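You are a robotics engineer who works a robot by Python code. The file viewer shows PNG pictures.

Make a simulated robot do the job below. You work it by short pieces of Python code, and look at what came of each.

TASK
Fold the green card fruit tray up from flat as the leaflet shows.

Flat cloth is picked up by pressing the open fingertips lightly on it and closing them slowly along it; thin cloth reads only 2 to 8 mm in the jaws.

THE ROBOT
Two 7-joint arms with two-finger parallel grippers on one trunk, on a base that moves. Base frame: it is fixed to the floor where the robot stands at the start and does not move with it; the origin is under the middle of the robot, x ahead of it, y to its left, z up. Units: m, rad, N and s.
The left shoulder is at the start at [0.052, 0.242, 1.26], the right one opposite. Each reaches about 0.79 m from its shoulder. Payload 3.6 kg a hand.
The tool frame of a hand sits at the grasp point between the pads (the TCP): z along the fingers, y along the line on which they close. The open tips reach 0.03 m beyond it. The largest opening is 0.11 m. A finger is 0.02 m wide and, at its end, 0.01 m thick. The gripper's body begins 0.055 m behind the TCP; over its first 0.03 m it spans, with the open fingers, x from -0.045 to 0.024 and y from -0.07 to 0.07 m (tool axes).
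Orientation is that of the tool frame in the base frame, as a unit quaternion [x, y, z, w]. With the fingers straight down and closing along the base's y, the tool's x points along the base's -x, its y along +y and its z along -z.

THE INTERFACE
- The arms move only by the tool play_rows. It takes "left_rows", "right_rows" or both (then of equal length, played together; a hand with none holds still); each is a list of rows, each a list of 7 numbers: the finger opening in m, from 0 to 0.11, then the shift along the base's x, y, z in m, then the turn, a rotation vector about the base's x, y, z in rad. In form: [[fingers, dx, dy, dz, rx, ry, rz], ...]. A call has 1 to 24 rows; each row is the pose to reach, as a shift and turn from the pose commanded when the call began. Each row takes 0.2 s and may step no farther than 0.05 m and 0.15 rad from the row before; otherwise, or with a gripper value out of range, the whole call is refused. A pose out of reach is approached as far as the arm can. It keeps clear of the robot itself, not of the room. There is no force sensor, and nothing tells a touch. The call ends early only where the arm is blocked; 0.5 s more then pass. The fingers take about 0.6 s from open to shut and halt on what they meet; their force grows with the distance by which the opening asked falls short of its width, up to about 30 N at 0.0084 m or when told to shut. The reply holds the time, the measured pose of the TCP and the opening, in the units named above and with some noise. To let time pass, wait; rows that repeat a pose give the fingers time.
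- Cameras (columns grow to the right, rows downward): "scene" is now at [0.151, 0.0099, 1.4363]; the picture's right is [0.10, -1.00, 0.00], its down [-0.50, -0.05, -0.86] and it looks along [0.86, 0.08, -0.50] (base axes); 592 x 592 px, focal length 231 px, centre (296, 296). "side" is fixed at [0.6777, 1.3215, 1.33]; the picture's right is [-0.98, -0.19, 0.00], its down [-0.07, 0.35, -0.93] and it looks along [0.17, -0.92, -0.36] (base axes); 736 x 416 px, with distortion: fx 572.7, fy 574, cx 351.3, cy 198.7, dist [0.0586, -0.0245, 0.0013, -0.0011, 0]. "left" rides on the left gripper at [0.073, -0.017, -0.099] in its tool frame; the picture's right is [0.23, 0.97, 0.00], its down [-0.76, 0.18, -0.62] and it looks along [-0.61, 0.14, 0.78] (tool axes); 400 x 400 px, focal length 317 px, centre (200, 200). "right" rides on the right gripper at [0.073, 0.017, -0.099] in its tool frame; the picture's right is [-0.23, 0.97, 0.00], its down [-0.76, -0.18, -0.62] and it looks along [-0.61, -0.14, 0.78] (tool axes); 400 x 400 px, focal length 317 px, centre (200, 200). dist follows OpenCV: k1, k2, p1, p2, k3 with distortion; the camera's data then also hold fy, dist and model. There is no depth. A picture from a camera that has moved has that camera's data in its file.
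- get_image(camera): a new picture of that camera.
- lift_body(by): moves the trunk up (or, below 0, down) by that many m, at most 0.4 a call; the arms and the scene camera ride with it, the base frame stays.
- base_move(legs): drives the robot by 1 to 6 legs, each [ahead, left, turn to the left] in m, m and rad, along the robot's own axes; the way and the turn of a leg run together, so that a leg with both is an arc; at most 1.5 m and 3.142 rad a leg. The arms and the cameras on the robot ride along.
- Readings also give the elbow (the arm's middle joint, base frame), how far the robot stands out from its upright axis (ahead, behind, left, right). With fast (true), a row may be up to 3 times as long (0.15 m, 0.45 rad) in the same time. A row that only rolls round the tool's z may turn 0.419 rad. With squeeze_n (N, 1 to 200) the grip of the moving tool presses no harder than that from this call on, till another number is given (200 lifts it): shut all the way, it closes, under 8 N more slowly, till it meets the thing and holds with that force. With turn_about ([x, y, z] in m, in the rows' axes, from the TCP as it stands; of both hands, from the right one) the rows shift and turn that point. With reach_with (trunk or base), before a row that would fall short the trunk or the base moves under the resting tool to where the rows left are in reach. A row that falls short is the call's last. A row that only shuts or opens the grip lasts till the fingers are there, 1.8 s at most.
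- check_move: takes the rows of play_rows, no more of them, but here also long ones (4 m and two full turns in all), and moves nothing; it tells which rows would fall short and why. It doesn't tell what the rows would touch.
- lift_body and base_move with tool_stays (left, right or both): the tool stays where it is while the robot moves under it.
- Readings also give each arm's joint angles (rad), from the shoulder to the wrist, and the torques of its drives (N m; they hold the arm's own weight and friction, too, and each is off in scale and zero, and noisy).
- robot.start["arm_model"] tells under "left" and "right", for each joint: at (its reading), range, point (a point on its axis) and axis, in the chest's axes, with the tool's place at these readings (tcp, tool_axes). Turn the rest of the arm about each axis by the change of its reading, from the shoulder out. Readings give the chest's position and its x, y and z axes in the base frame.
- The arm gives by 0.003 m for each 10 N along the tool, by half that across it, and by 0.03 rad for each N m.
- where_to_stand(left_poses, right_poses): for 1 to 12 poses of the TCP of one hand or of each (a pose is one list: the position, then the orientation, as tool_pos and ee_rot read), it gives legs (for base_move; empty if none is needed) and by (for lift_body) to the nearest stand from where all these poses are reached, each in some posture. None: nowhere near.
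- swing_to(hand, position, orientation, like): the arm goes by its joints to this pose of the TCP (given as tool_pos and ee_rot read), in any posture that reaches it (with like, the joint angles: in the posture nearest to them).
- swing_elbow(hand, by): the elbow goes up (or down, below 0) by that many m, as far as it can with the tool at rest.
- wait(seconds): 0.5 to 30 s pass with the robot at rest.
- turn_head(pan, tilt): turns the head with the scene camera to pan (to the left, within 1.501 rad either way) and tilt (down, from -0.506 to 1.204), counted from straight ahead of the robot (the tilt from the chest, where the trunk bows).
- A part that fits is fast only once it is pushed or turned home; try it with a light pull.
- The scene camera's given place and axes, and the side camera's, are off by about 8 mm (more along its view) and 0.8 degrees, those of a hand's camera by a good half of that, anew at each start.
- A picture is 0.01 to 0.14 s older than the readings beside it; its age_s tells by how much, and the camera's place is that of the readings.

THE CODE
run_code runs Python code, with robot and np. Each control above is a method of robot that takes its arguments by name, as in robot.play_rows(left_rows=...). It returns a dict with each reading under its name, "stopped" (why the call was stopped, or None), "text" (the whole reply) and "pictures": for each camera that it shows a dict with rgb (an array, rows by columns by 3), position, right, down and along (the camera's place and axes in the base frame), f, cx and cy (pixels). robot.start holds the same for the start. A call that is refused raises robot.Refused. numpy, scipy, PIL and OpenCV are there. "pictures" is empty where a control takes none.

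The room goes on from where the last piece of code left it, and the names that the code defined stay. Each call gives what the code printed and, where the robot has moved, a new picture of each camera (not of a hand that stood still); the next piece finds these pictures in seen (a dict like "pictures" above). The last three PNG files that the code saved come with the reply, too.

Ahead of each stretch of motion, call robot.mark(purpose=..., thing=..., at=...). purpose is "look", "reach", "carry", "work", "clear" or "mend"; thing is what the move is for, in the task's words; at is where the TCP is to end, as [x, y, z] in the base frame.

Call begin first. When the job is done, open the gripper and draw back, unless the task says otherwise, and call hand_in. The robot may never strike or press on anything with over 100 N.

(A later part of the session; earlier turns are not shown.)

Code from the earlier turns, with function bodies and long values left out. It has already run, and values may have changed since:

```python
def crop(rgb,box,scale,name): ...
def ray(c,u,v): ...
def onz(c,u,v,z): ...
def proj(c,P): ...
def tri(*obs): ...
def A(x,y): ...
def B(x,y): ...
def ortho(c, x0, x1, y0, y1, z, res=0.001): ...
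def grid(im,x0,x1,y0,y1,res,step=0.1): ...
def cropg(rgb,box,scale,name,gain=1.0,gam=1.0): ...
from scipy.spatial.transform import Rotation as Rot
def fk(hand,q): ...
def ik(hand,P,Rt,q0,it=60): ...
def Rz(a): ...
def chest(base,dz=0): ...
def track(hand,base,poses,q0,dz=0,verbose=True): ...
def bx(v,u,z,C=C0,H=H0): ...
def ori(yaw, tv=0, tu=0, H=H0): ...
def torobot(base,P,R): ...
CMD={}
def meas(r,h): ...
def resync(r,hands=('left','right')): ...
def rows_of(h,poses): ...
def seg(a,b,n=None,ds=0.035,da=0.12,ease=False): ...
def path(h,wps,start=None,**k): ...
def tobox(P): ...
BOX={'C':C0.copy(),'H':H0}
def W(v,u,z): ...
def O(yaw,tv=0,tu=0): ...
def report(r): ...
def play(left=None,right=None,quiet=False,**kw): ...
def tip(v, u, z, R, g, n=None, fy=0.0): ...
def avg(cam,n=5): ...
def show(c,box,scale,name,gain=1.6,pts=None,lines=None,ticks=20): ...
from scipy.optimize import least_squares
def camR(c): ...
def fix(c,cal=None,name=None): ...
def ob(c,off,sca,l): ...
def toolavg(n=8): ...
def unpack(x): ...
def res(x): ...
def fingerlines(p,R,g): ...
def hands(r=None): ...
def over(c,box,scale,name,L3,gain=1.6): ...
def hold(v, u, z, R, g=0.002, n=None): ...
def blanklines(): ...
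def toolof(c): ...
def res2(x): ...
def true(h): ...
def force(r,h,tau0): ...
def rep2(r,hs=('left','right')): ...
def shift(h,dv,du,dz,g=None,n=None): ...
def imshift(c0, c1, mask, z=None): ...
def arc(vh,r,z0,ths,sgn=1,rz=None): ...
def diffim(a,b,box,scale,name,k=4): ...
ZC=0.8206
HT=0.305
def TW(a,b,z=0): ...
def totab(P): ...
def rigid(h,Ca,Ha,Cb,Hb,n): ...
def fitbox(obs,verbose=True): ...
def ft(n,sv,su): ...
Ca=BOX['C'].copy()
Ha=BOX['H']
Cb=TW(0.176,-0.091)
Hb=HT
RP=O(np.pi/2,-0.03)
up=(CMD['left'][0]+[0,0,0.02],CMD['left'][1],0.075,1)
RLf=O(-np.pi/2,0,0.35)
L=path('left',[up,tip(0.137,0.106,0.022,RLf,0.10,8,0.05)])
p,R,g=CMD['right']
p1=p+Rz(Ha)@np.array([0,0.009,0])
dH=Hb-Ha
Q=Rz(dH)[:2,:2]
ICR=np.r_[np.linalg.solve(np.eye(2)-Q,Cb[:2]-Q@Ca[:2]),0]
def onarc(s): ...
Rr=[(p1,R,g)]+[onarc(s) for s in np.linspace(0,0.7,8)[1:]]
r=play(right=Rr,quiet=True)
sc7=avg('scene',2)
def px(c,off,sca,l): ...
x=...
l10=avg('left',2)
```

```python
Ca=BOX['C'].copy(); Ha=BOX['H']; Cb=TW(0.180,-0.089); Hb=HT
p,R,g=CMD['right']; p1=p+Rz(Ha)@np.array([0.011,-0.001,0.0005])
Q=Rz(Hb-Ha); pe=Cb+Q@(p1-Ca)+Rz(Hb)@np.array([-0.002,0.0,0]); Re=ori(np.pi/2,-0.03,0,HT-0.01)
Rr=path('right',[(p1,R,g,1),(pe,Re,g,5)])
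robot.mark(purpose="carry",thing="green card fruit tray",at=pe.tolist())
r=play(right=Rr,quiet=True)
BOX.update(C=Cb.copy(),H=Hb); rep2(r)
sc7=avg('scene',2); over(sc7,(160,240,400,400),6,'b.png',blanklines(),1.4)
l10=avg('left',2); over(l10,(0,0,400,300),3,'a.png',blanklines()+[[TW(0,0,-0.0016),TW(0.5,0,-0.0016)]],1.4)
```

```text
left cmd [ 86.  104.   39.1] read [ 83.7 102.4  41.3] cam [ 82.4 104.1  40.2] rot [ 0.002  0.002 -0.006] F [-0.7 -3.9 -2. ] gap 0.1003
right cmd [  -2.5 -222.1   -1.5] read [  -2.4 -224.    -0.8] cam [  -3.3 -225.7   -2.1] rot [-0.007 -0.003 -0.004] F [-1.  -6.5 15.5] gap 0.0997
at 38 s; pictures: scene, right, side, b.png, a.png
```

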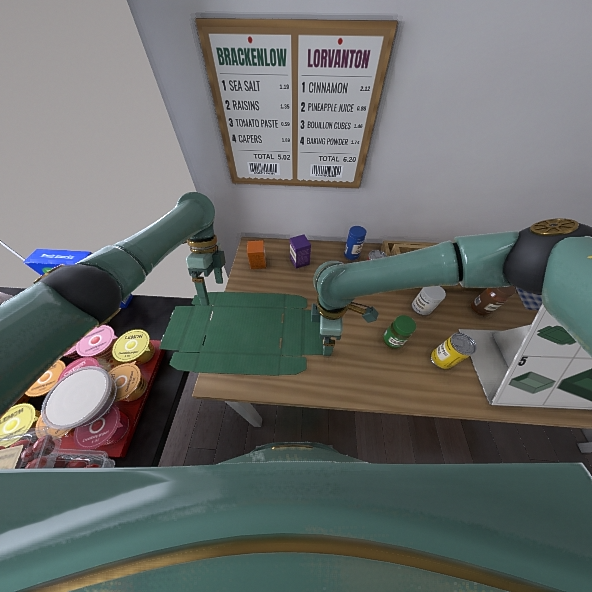

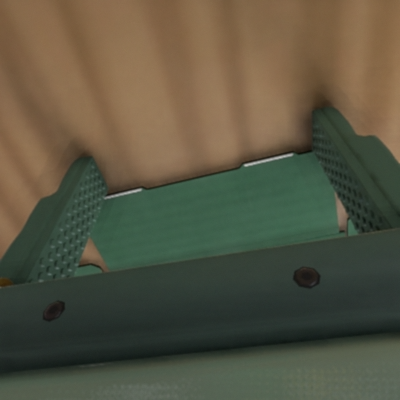

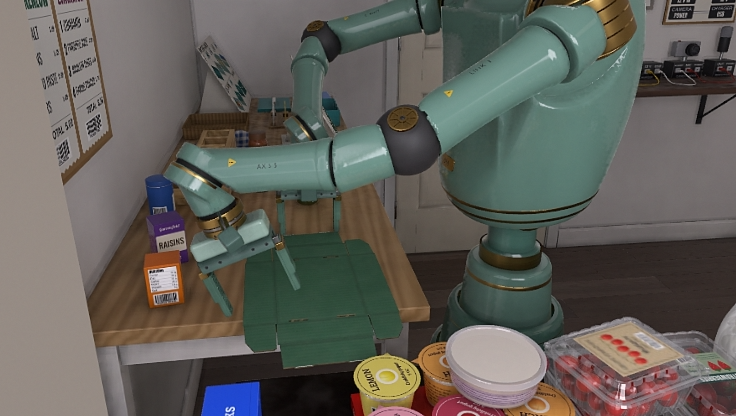

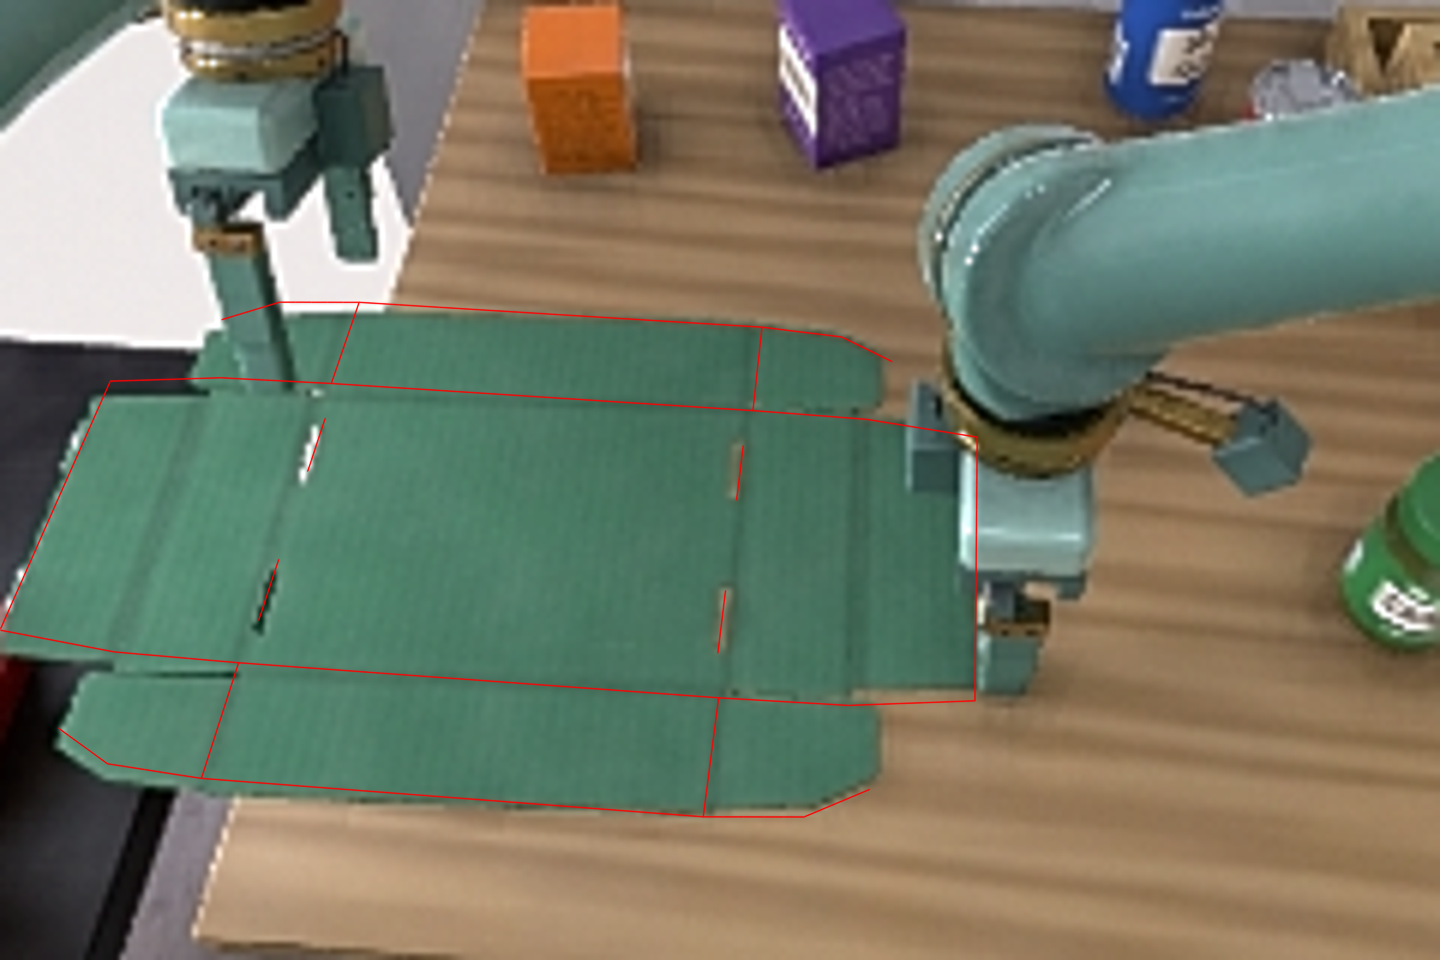

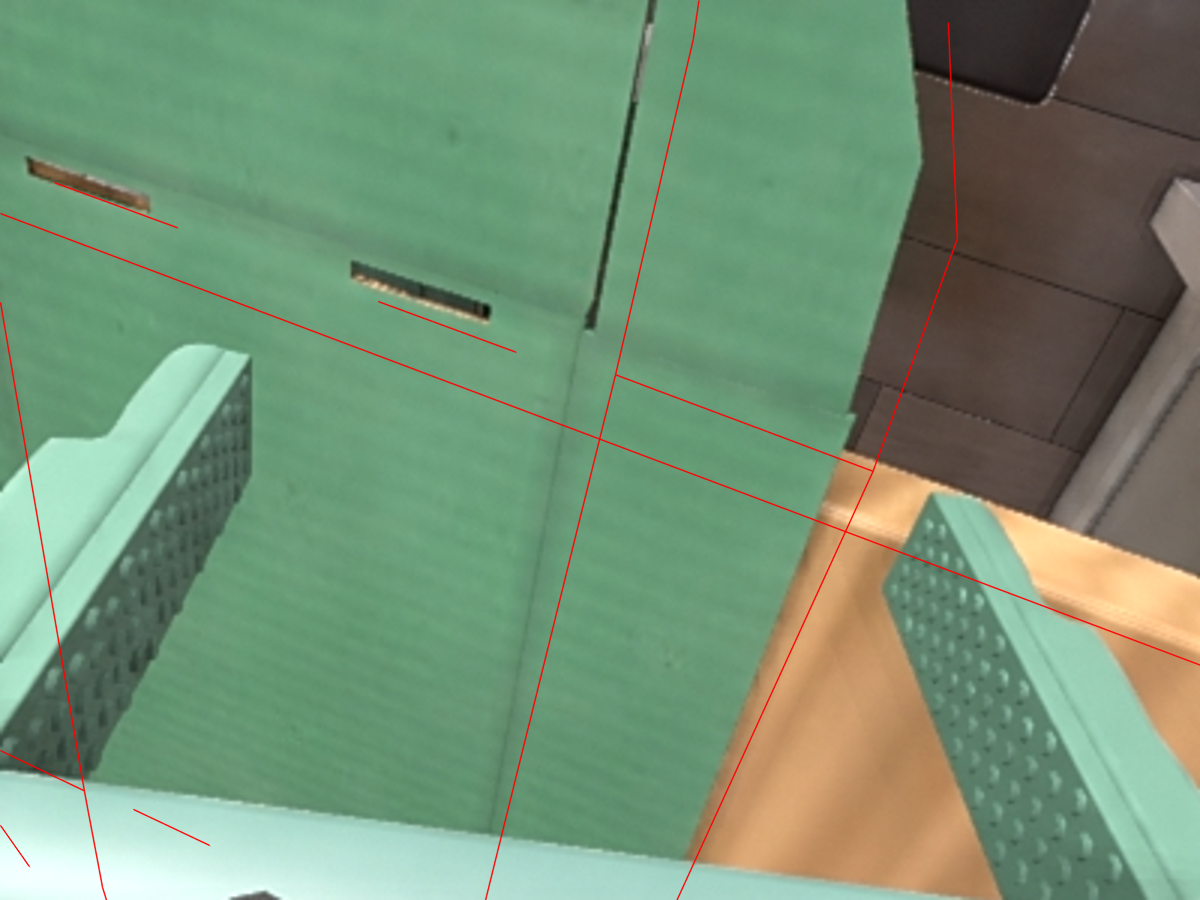

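```python
x=fitbox(px(sc7,(160,240),6,[('so',1,1,316,425),('si',1,1,302,484),('si',-1,1,274,570),('so',-1,1,257,632),('so',1,-1,738,443),('si',1,-1,733,498),('si',-1,-1,727,588),('so',-1,-1,722,651)])+px(l10,(0,0),3,[('so',-1,1,28,166),('si',-1,1,149,203),('si',1,1,352,270),('so',1,1,490,313),('root',1,1,590,327),('wall',1,1,856,414)]))
BOX.update(C=np.r_[x[:2],ZC],H=x[2])
for n,sv,su in [('wall',1,1),('wall',-1,1),('inner',-1,1),('inner',1,1)]: print(n,sv,totab(W(*ft(n,sv,su))))
RH=O(np.pi/2,0.35); LAM=0.35; RLf=O(-np.pi/2,0,LAM); G=0.10; uL=0.100
p,R,g=CMD['right']
Rr=path('right',[(p+Rz(BOX['H'])@[0,-0.002,0.012],R,0.09,1),hold(0,-0.075,0.018,O(np.pi/2,0.3),0.0,4),hold(0,-0.044,0.006,RH,0.0,1),hold(0,-0.044,-0.007,RH,0.0,3)])
L=path('left',[tip(0.137,uL,0.015,RLf,G,5,G/2),tip(0.127,uL,-0.012,RLf,G,4,G/2)])
print(totab(W(0.12,uL-0.012,0)))
print(robot.check_move(left_rows=rows_of('left',L),right_rows=rows_of('right',Rr))['text'][:400])
robot.mark(purpose="reach",thing="far long wall of the tray",at=L[-1][0].tolist())
r=play(left=L,right=Rr,quiet=True); rep2(r)
l11=avg('left',2); over(l11,(0,0,400,300),3,'a.png',blanklines()+[[TW(0,0.003,-0.0016),TW(0.5,0.003,-0.0016)]],1.4)
```

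```text
box [0.8995 0.4779 0.3478] [ 0.178  -0.0855  0.    ] [-1.1  0.5 -1.3 -0.3 -0.9  0.2 -1.   0.2 -1.2 -0.5 -1.  -0.6 -1.2 -0.6 -1.2 -0.6 -0.   0.3  0.2  0.8 -0.6 -0.5 -0.2 -0.2  0.1  0.9 -0.1  0.5]
wall 1 [0.2951 0.0226 0.    ]
wall -1 [0.0521 0.0122 0.    ]
inner -1 [0.1039 0.123  0.    ]
inner 1 [0.234  0.1286 0.    ]
[0.2941 0.0075 0.    ]
every row is in reach
left cmd [ 80.  100.    5.1] read [ 77.4 100.5   5.4] cam [ 76.3 102.1   5.3] rot [ 0.002  0.004 -0.006] F [-1.1 -3.9 -1.6] gap 0.1003
right cmd [ -0.  -44.   -3.6] read [  0.8 -45.4   4. ] cam [  1.2 -46.7   2.9] rot [ 0.002 -0.003 -0.005] F [-1.  -9.1 24.3] gap 0.0001
at 41 s; pictures: scene, right, left, side, a.png
```

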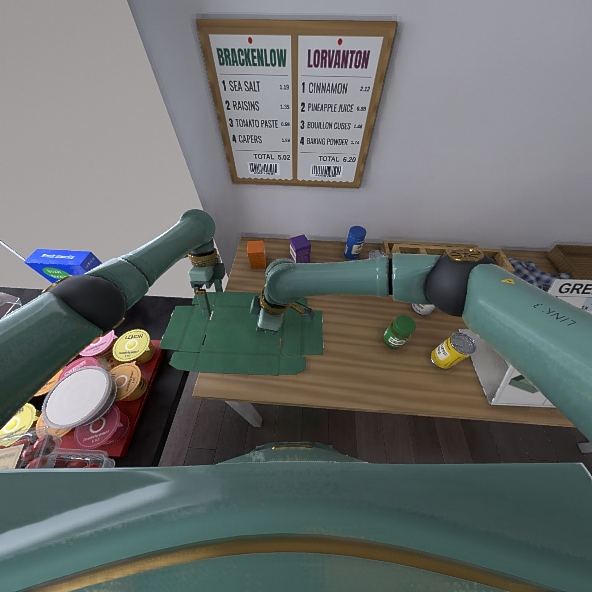

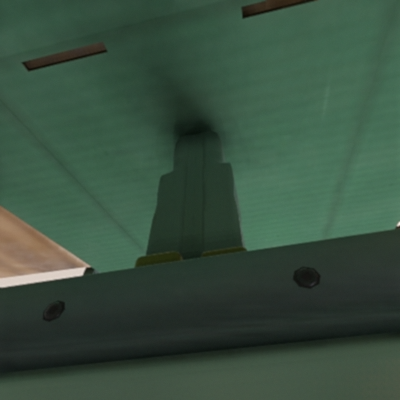

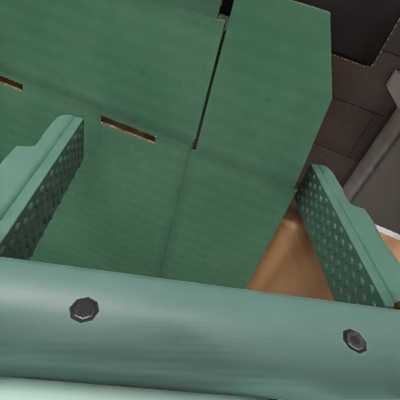

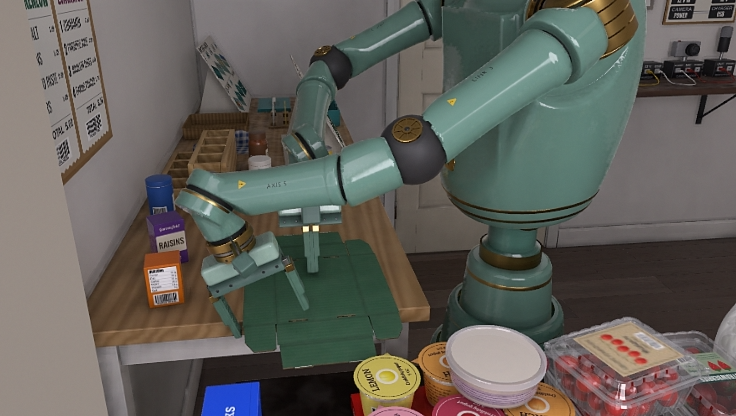

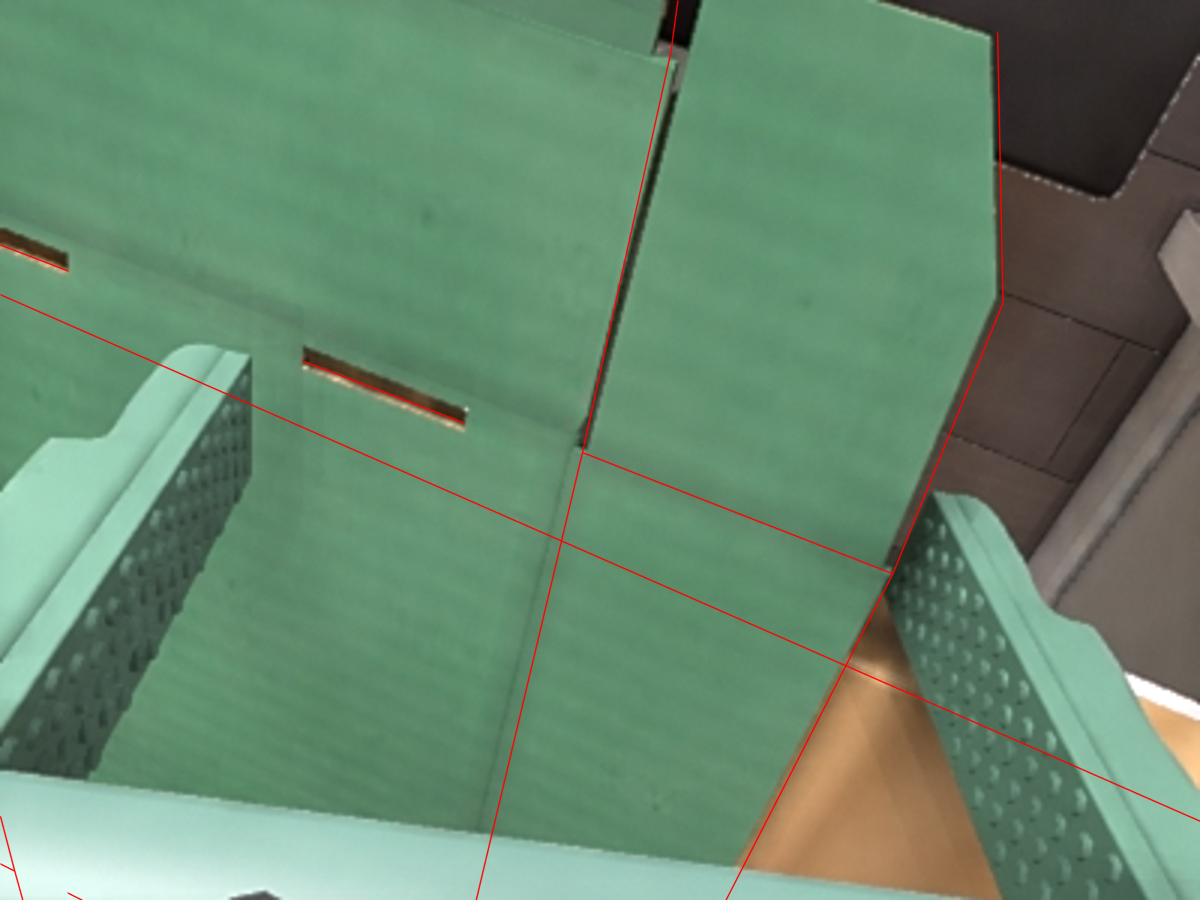

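```python
OFF={'left':np.array([-0.003,0.001,0.0]),'right':np.array([0.001,-0.002,0.0])}
def ltip(v,u,z,R,g,n=None,fy=0.0,h='left'):
    o=OFF[h]; return tip(v-o[0],u-o[1],z-o[2],R,g,n,fy)
def wallpt(th,lam=0.35,s=0.011,r=0.0504,a=0.071,push=0.0007):
    t=np.radians(th); hz=-0.00075
    if t<=np.pi/2-lam:
        c=np.array([a+r*np.cos(t)+0.00075*np.sin(t),hz+r*np.sin(t)-0.00075*np.cos(t)])
        return c-s*np.array([np.sin(lam),np.cos(lam)])-push*np.array([np.cos(lam),-np.sin(lam)])
    return np.array([a,hz])+(r-s)*np.array([np.cos(t),np.sin(t)])
pts=[wallpt(0,push=-0.002),wallpt(0)]+[wallpt(t) for t in (4,10,18,27,36,45)]
L=[ltip(v,0.099,z,RLf,G,None,G/2) for v,z in pts]
robot.mark(purpose="work",thing="far long wall of the tray",at=L[-1][0].tolist())
r=play(left=L,quiet=True); rep2(r)
```

```text
left cmd [58.8 98.  41.4] read [55.9 97.6 41.8] cam [56.6 98.2 41.6] rot [ 0.005 -0.001 -0.003] F [ 4.5 -3.5 -3.2] gap 0.1009
right cmd [ -0.  -44.   -3.6] read [  0.7 -45.2   4. ] cam [  1.1 -46.4   3. ] rot [ 0.001 -0.003 -0.004] F [ -3.4 -12.1  27.4] gap 0.0001
at 43 s; pictures: scene, left, side
```

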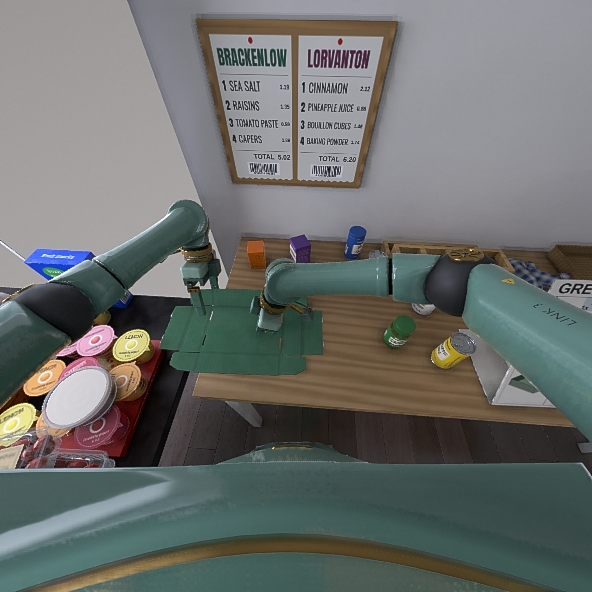

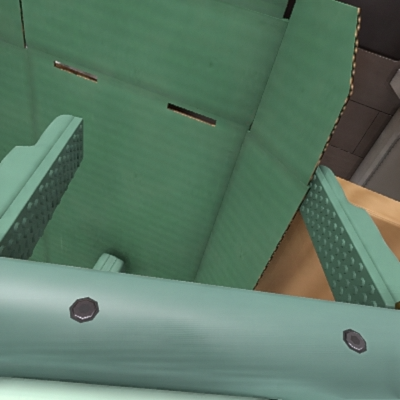

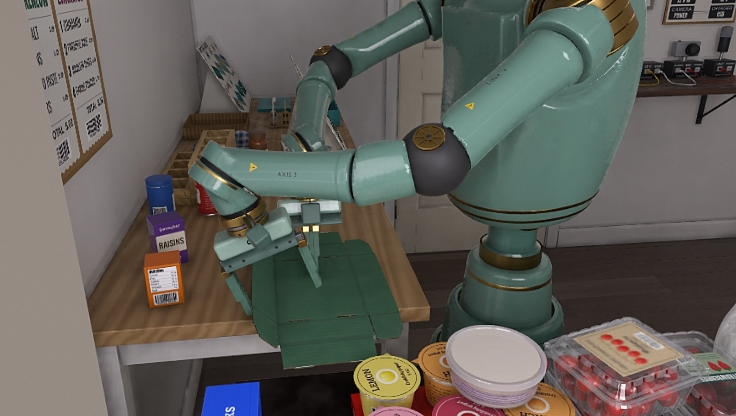

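```python
ST=dict(w={1:45,-1:0},ear={(1,1):0,(-1,1):0,(1,-1):0,(-1,-1):0},o={1:0,-1:0},s={1:0,-1:0},i={1:0,-1:0})
A_=0.0708; HZ=-0.00075; HW=0.0508; BE=0.1030; E_=0.1060; HO=0.0515; SW=0.006; HI=0.048
def wallP(sv,r,u,st=None):
    st=st or ST; t=np.radians(st['w'][sv]); return np.array([sv*(A_+r*np.cos(t)),u,HZ+r*np.sin(t)])
def earP(sv,su,r,l,st=None):
    st=st or ST; t=np.radians(st['w'][sv]); e=np.radians(st['ear'][(sv,su)])
    nrm=np.array([-sv*np.sin(t),0,np.cos(t)])
    return wallP(sv,r,su*BE,st)+l*(np.cos(e)*np.array([0,su,0])+np.sin(e)*nrm)
def endP(su,v,k,f=1.0,st=None):
    st=st or ST; a=np.radians(np.cumsum([st['o'][su],st['s'][su],st['i'][su]])); Ls=[HO,SW,HI]
    P=np.array([v,su*E_,HZ])
    for j in range(k+1): P=P+Ls[j]*(f if j==k else 1)*np.array([0,su*np.cos(a[j]),np.sin(a[j])])
    return P
EAR=[(0.002,0),(0.0495,0),(0.0478,0.0404),(0.0348,0.0662),(0.006,0.0662),(0.002,0.061),(0.002,0)]
def model(st=None):
    L=[]
    for sv in(-1,1):
        L.append([wallP(sv,r,u,st) for r,u in [(0,-BE),(HW,-BE),(HW,BE),(0,BE),(0,-BE)]])
        for su in(-1,1):
            L.append([earP(sv,su,r,l,st) for r,l in EAR]); L.append([ft('so',sv,su),ft('si',sv,su)])
    for su in(-1,1):
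        L.append([endP(su,-.071,0,0,st),endP(su,-.071,0,1,st),endP(su,.071,0,1,st),endP(su,.071,0,0,st),endP(su,-.071,0,0,st)])
        L.append([endP(su,-.067,1,1,st),endP(su,-.065,2,1,st),endP(su,.065,2,1,st),endP(su,.067,1,1,st),endP(su,-.067,1,1,st)])
    return [np.array([W(*p) for p in l]) for l in L]
l12=avg('left',2); over(l12,(100,0,400,300),4,'a.png',model(),1.4)
sd7=avg('side',2); over(sd7,(215,215,425,380),6,'b.png',model(),1.8)
```

```text
at 43 s; pictures: a.png, b.png
```

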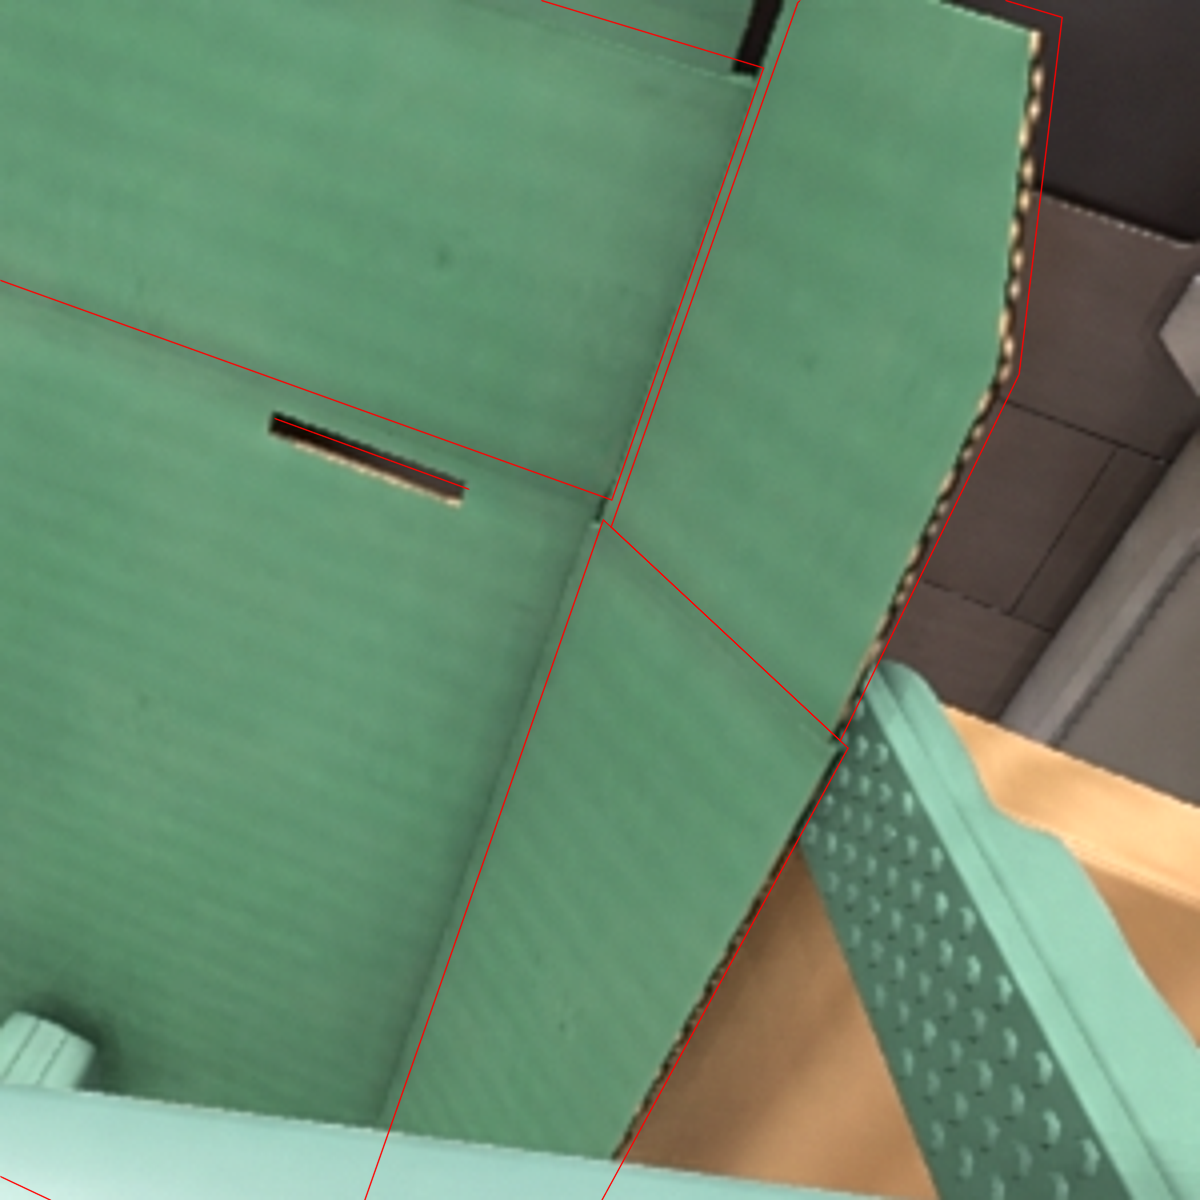

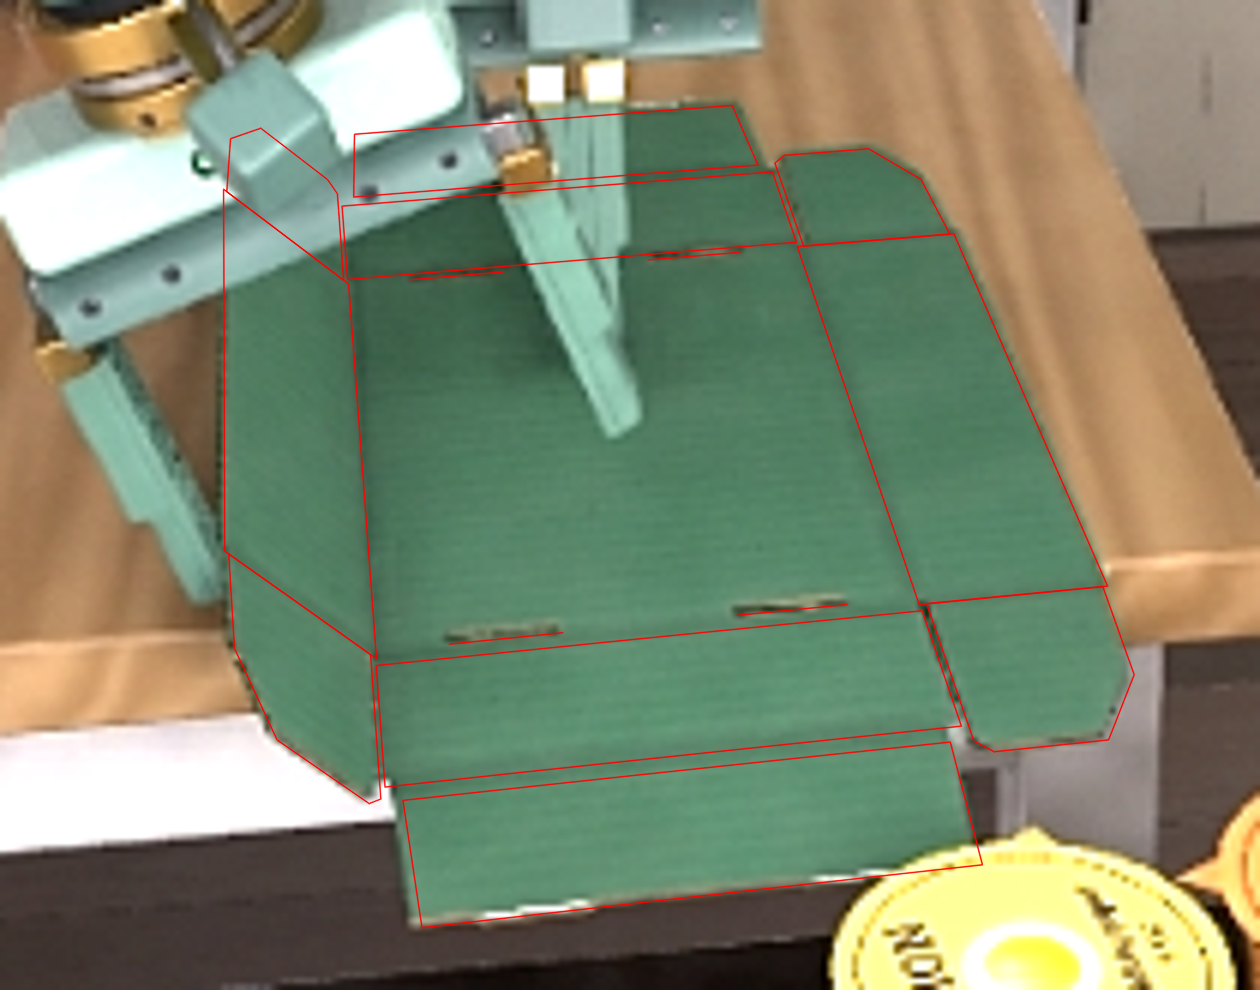

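```python
pts=[wallpt(t) for t in (57,70,83,96,108,118,118,104,88,74)]
L=[ltip(v,0.098,z,RLf,G,None,G/2) for v,z in pts]
robot.mark(purpose="work",thing="far long wall of the tray",at=L[6][0].tolist())
r=play(left=L,quiet=True); rep2(r)
ST['w'][1]=80
l12=avg('left',2); over(l12,(100,0,400,300),4,'a.png',model(),1.4)
sd7=avg('side',2); over(sd7,(215,215,425,380),6,'b.png',model(),1.8)
```

```text
left cmd [37.9 97.  54.3] read [35.3 95.7 56.5] cam [35.3 98.1 55.7] rot [ 0.003  0.003 -0.006] F [ 2.  -6.1 -2.5] gap 0.1002
right cmd [ -0.  -44.   -3.6] read [  0.7 -45.2   4. ] cam [  1.1 -46.3   3. ] rot [ 0.002 -0.003 -0.004] F [ -2.9 -10.1  26.2] gap 0.0001
at 46 s; pictures: scene, left, side, a.png, b.png
```

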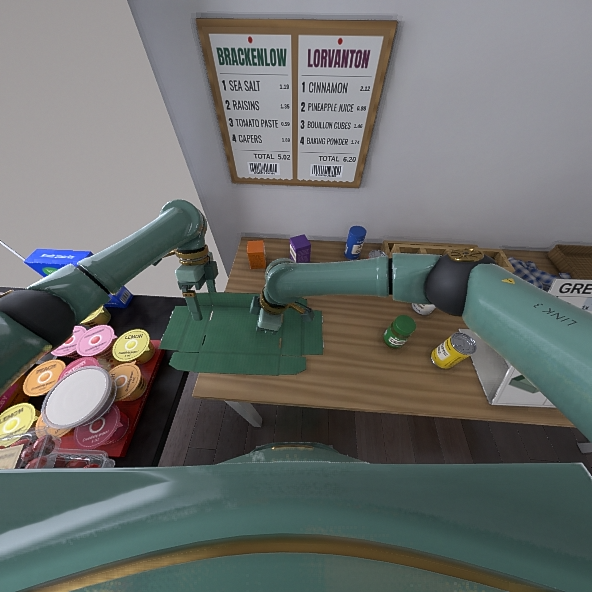

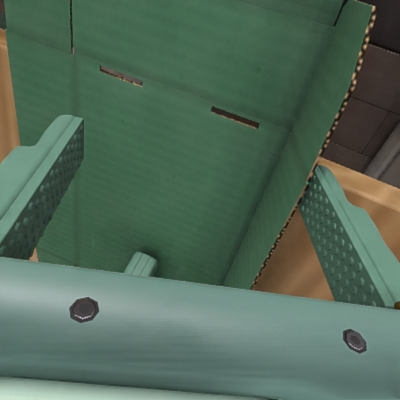

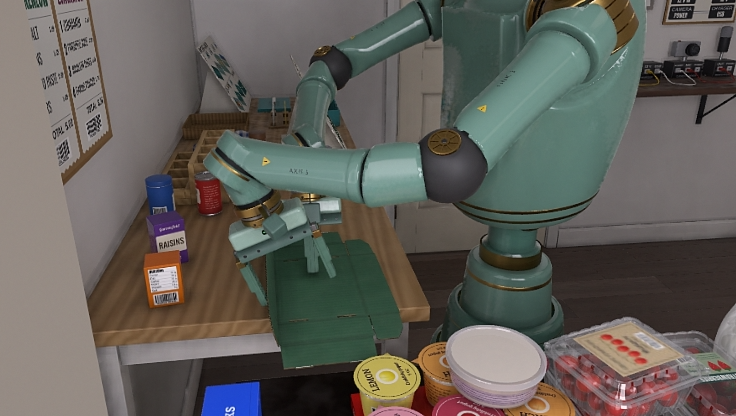

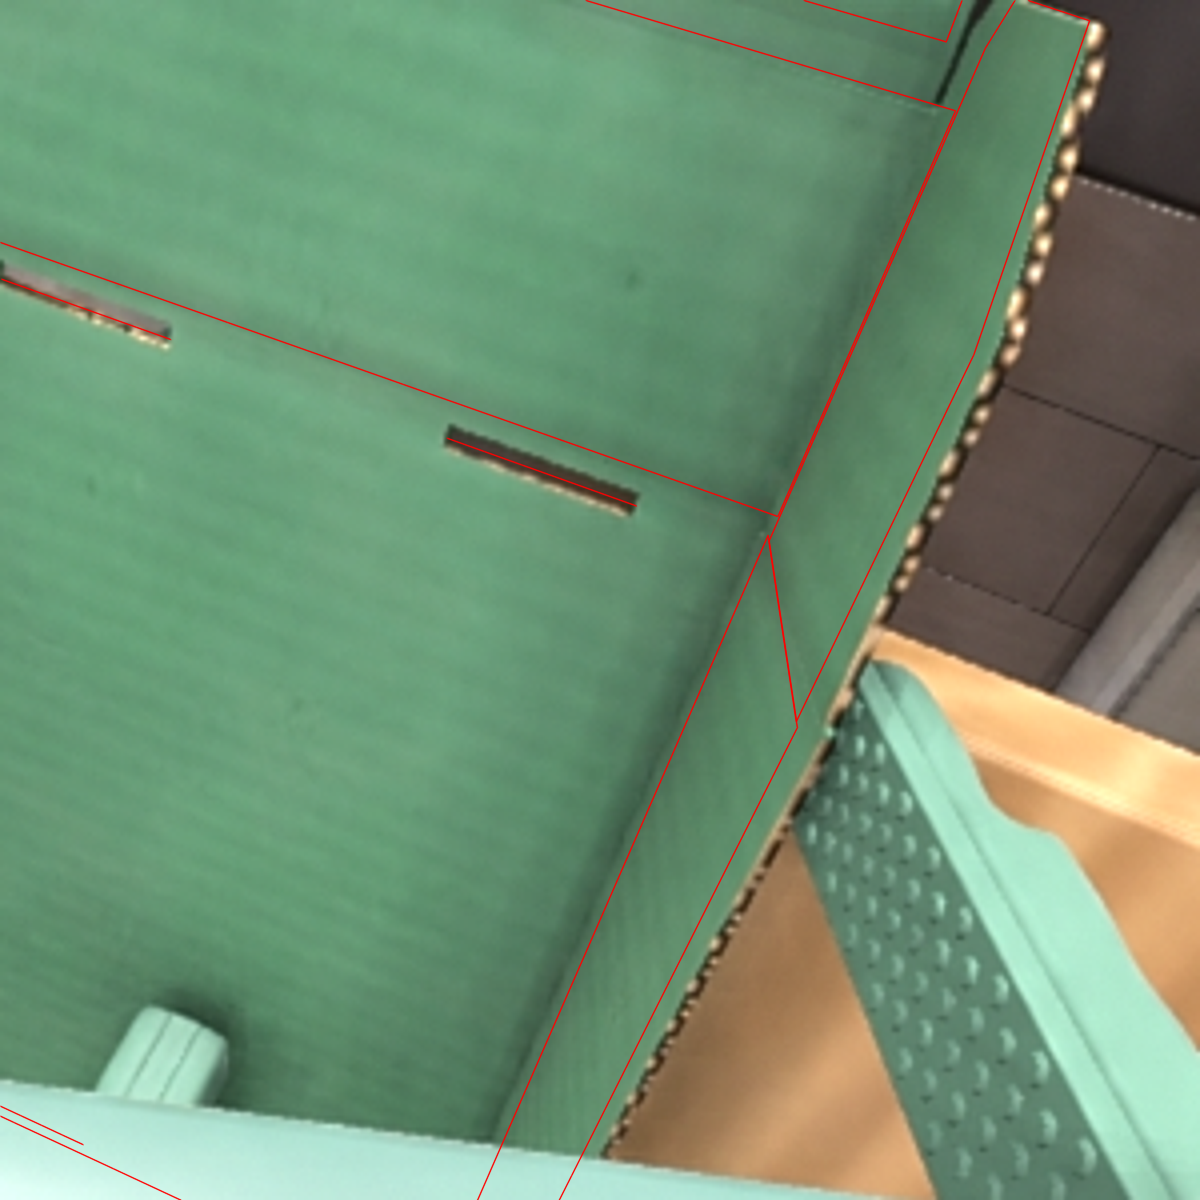

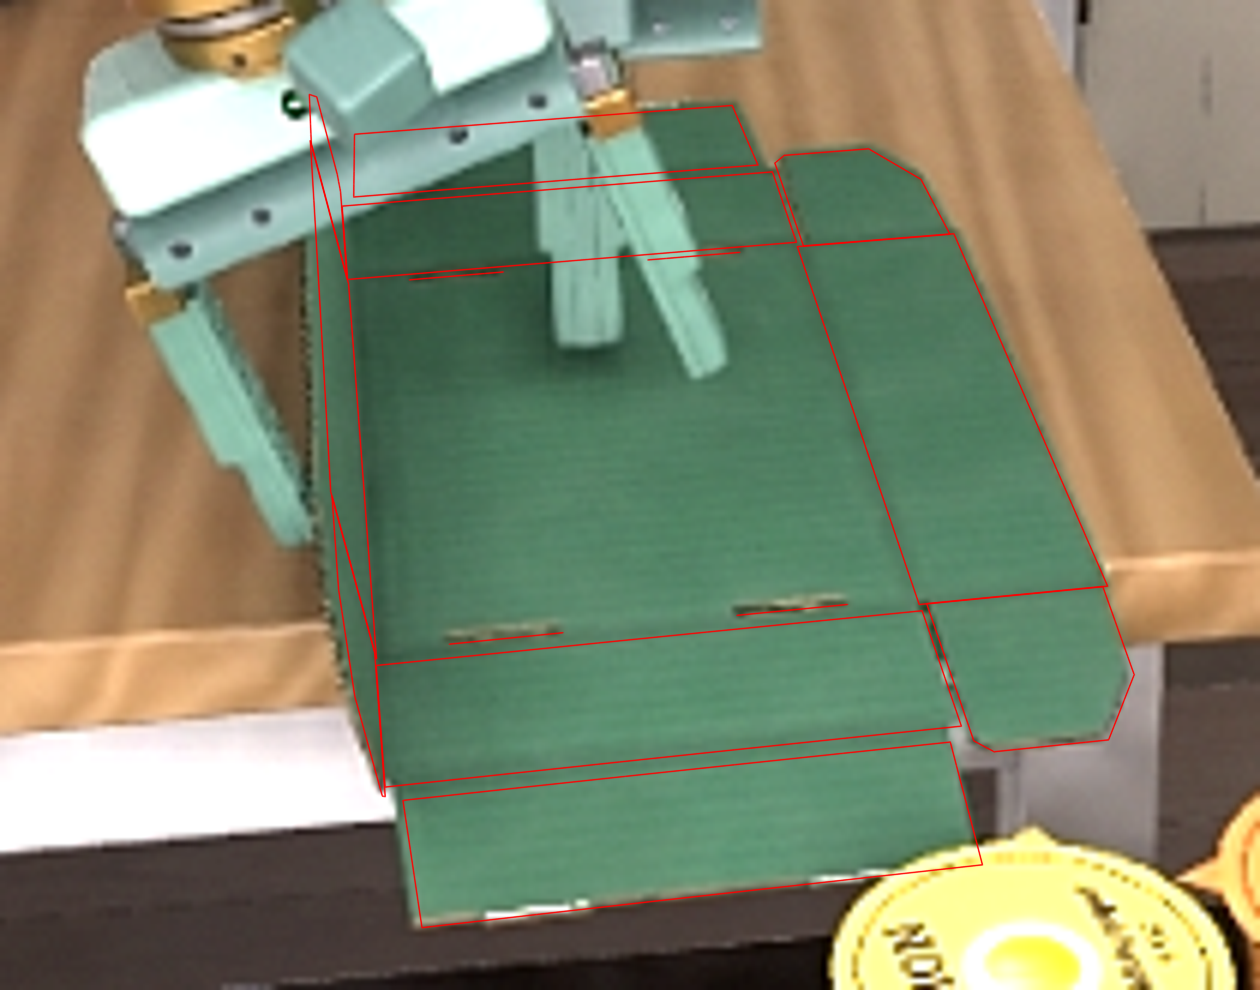

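```python
def fitang(key,obs,x0):
    # obs: (cam, function(state)->box point, u, v); key: list of (group,index)
    import copy
    def rs(x):
        st=copy.deepcopy(ST)
        for (g,i),a in zip(key,x): st[g][i]=a
        return np.concatenate([proj(fix(c),W(*f(st)))[0]-[u,v] for c,f,u,v in obs])
    s=least_squares(rs,x0)
    for (g,i),a in zip(key,s.x): ST[g][i]=a
    print(key,np.round(s.x,1),np.round(s.fun,1)); return s.x
fitang([('w',1)],[(l12,lambda st:wallP(1,HW,BE,st),100+832/4,735/4)],[75])
L=[ltip(v,0.098,z,RLf,G,None,G/2) for v,z in [(0.092,0.036),(0.102,0.032)]]
robot.mark(purpose="work",thing="far long wall of the tray",at=L[-1][0].tolist())
r=play(left=L,quiet=True); rep2(r)
ST['w'][1]=60
l12=avg('left',2); over(l12,(100,0,400,300),4,'a.png',model(),1.4)
```

```text
[('w', 1)] [75.6] [-0.1  0.3]
left cmd [58.  97.  49.1] read [56.4 97.7 51.1] cam [55.  98.1 51.2] rot [ 0.001  0.006 -0.006] F [ 3.4 -5.8 -4.3] gap 0.1001
right cmd [ -0.  -44.   -3.6] read [  0.7 -45.2   4. ] cam [  1.2 -46.3   2.9] rot [ 0.003 -0.003 -0.004] F [ -2.7 -10.4  26.8] gap 0.0001
at 46 s; pictures: scene, left, side, a.png
```

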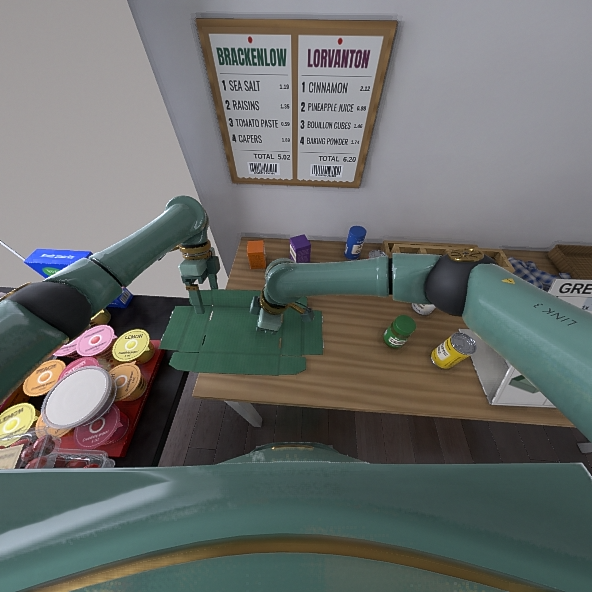

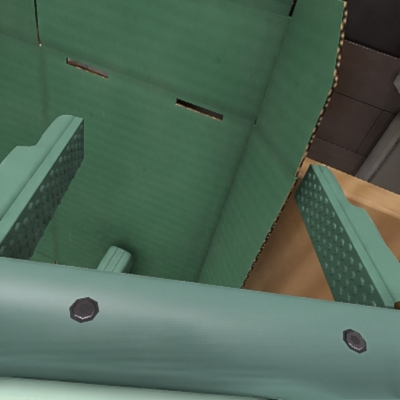

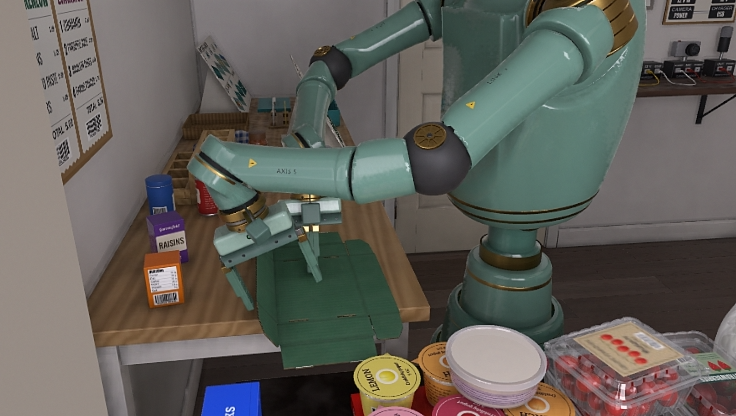

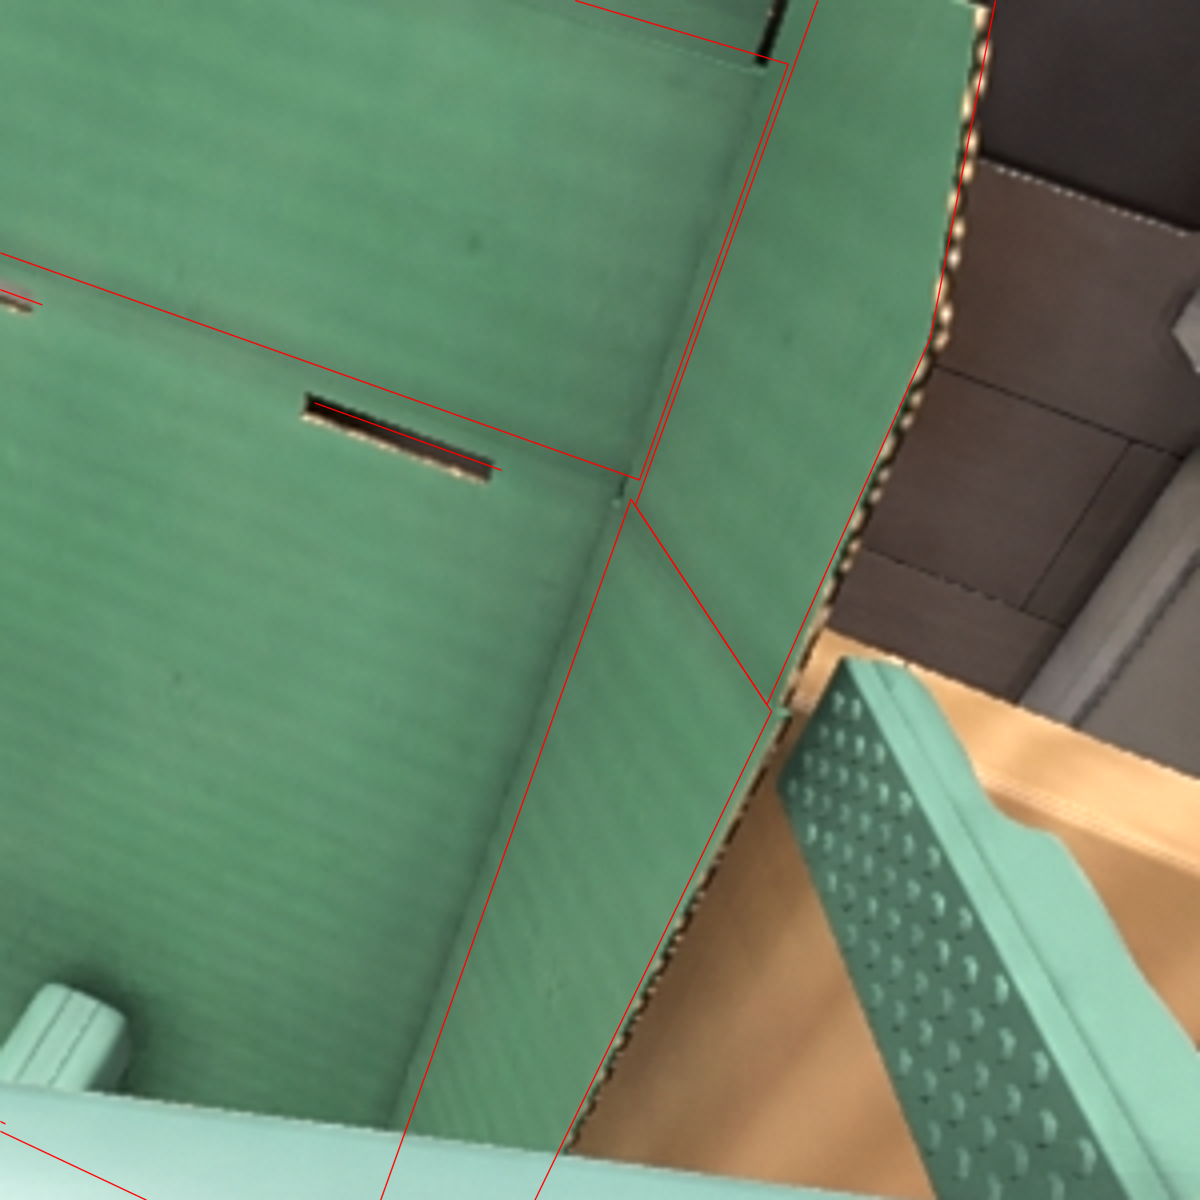

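```python
ths=(62,78,94,110,125,138,149,157,157,157,140,118,96,78,64)
L=[ltip(*( (lambda p:(p[0],0.098,p[1]))(wallpt(t)) ),RLf,G,None,G/2) for t in ths]
robot.mark(purpose="work",thing="far long wall of the tray",at=L[8][0].tolist())
r=play(left=L,quiet=True); rep2(r)
ST['w'][1]=80
l12=avg('left',2); over(l12,(100,0,400,300),4,'a.png',model(),1.4)
sd7=avg('side',2); over(sd7,(215,215,425,380),6,'b.png',model(),1.8)
```

```text
left cmd [45.4 97.  51.3] read [43.3 97.1 52.8] cam [42.9 98.2 53.2] rot [-0.     0.005 -0.006] F [ 4.3 -6.3 -4.6] gap 0.1001
right cmd [ -0.  -44.   -3.6] read [  0.6 -45.    4. ] cam [  1.1 -46.2   2.9] rot [ 0.003 -0.003 -0.004] F [ -3.2 -11.   26.8] gap 0.0001
at 50 s; pictures: scene, left, side, a.png, b.png
```

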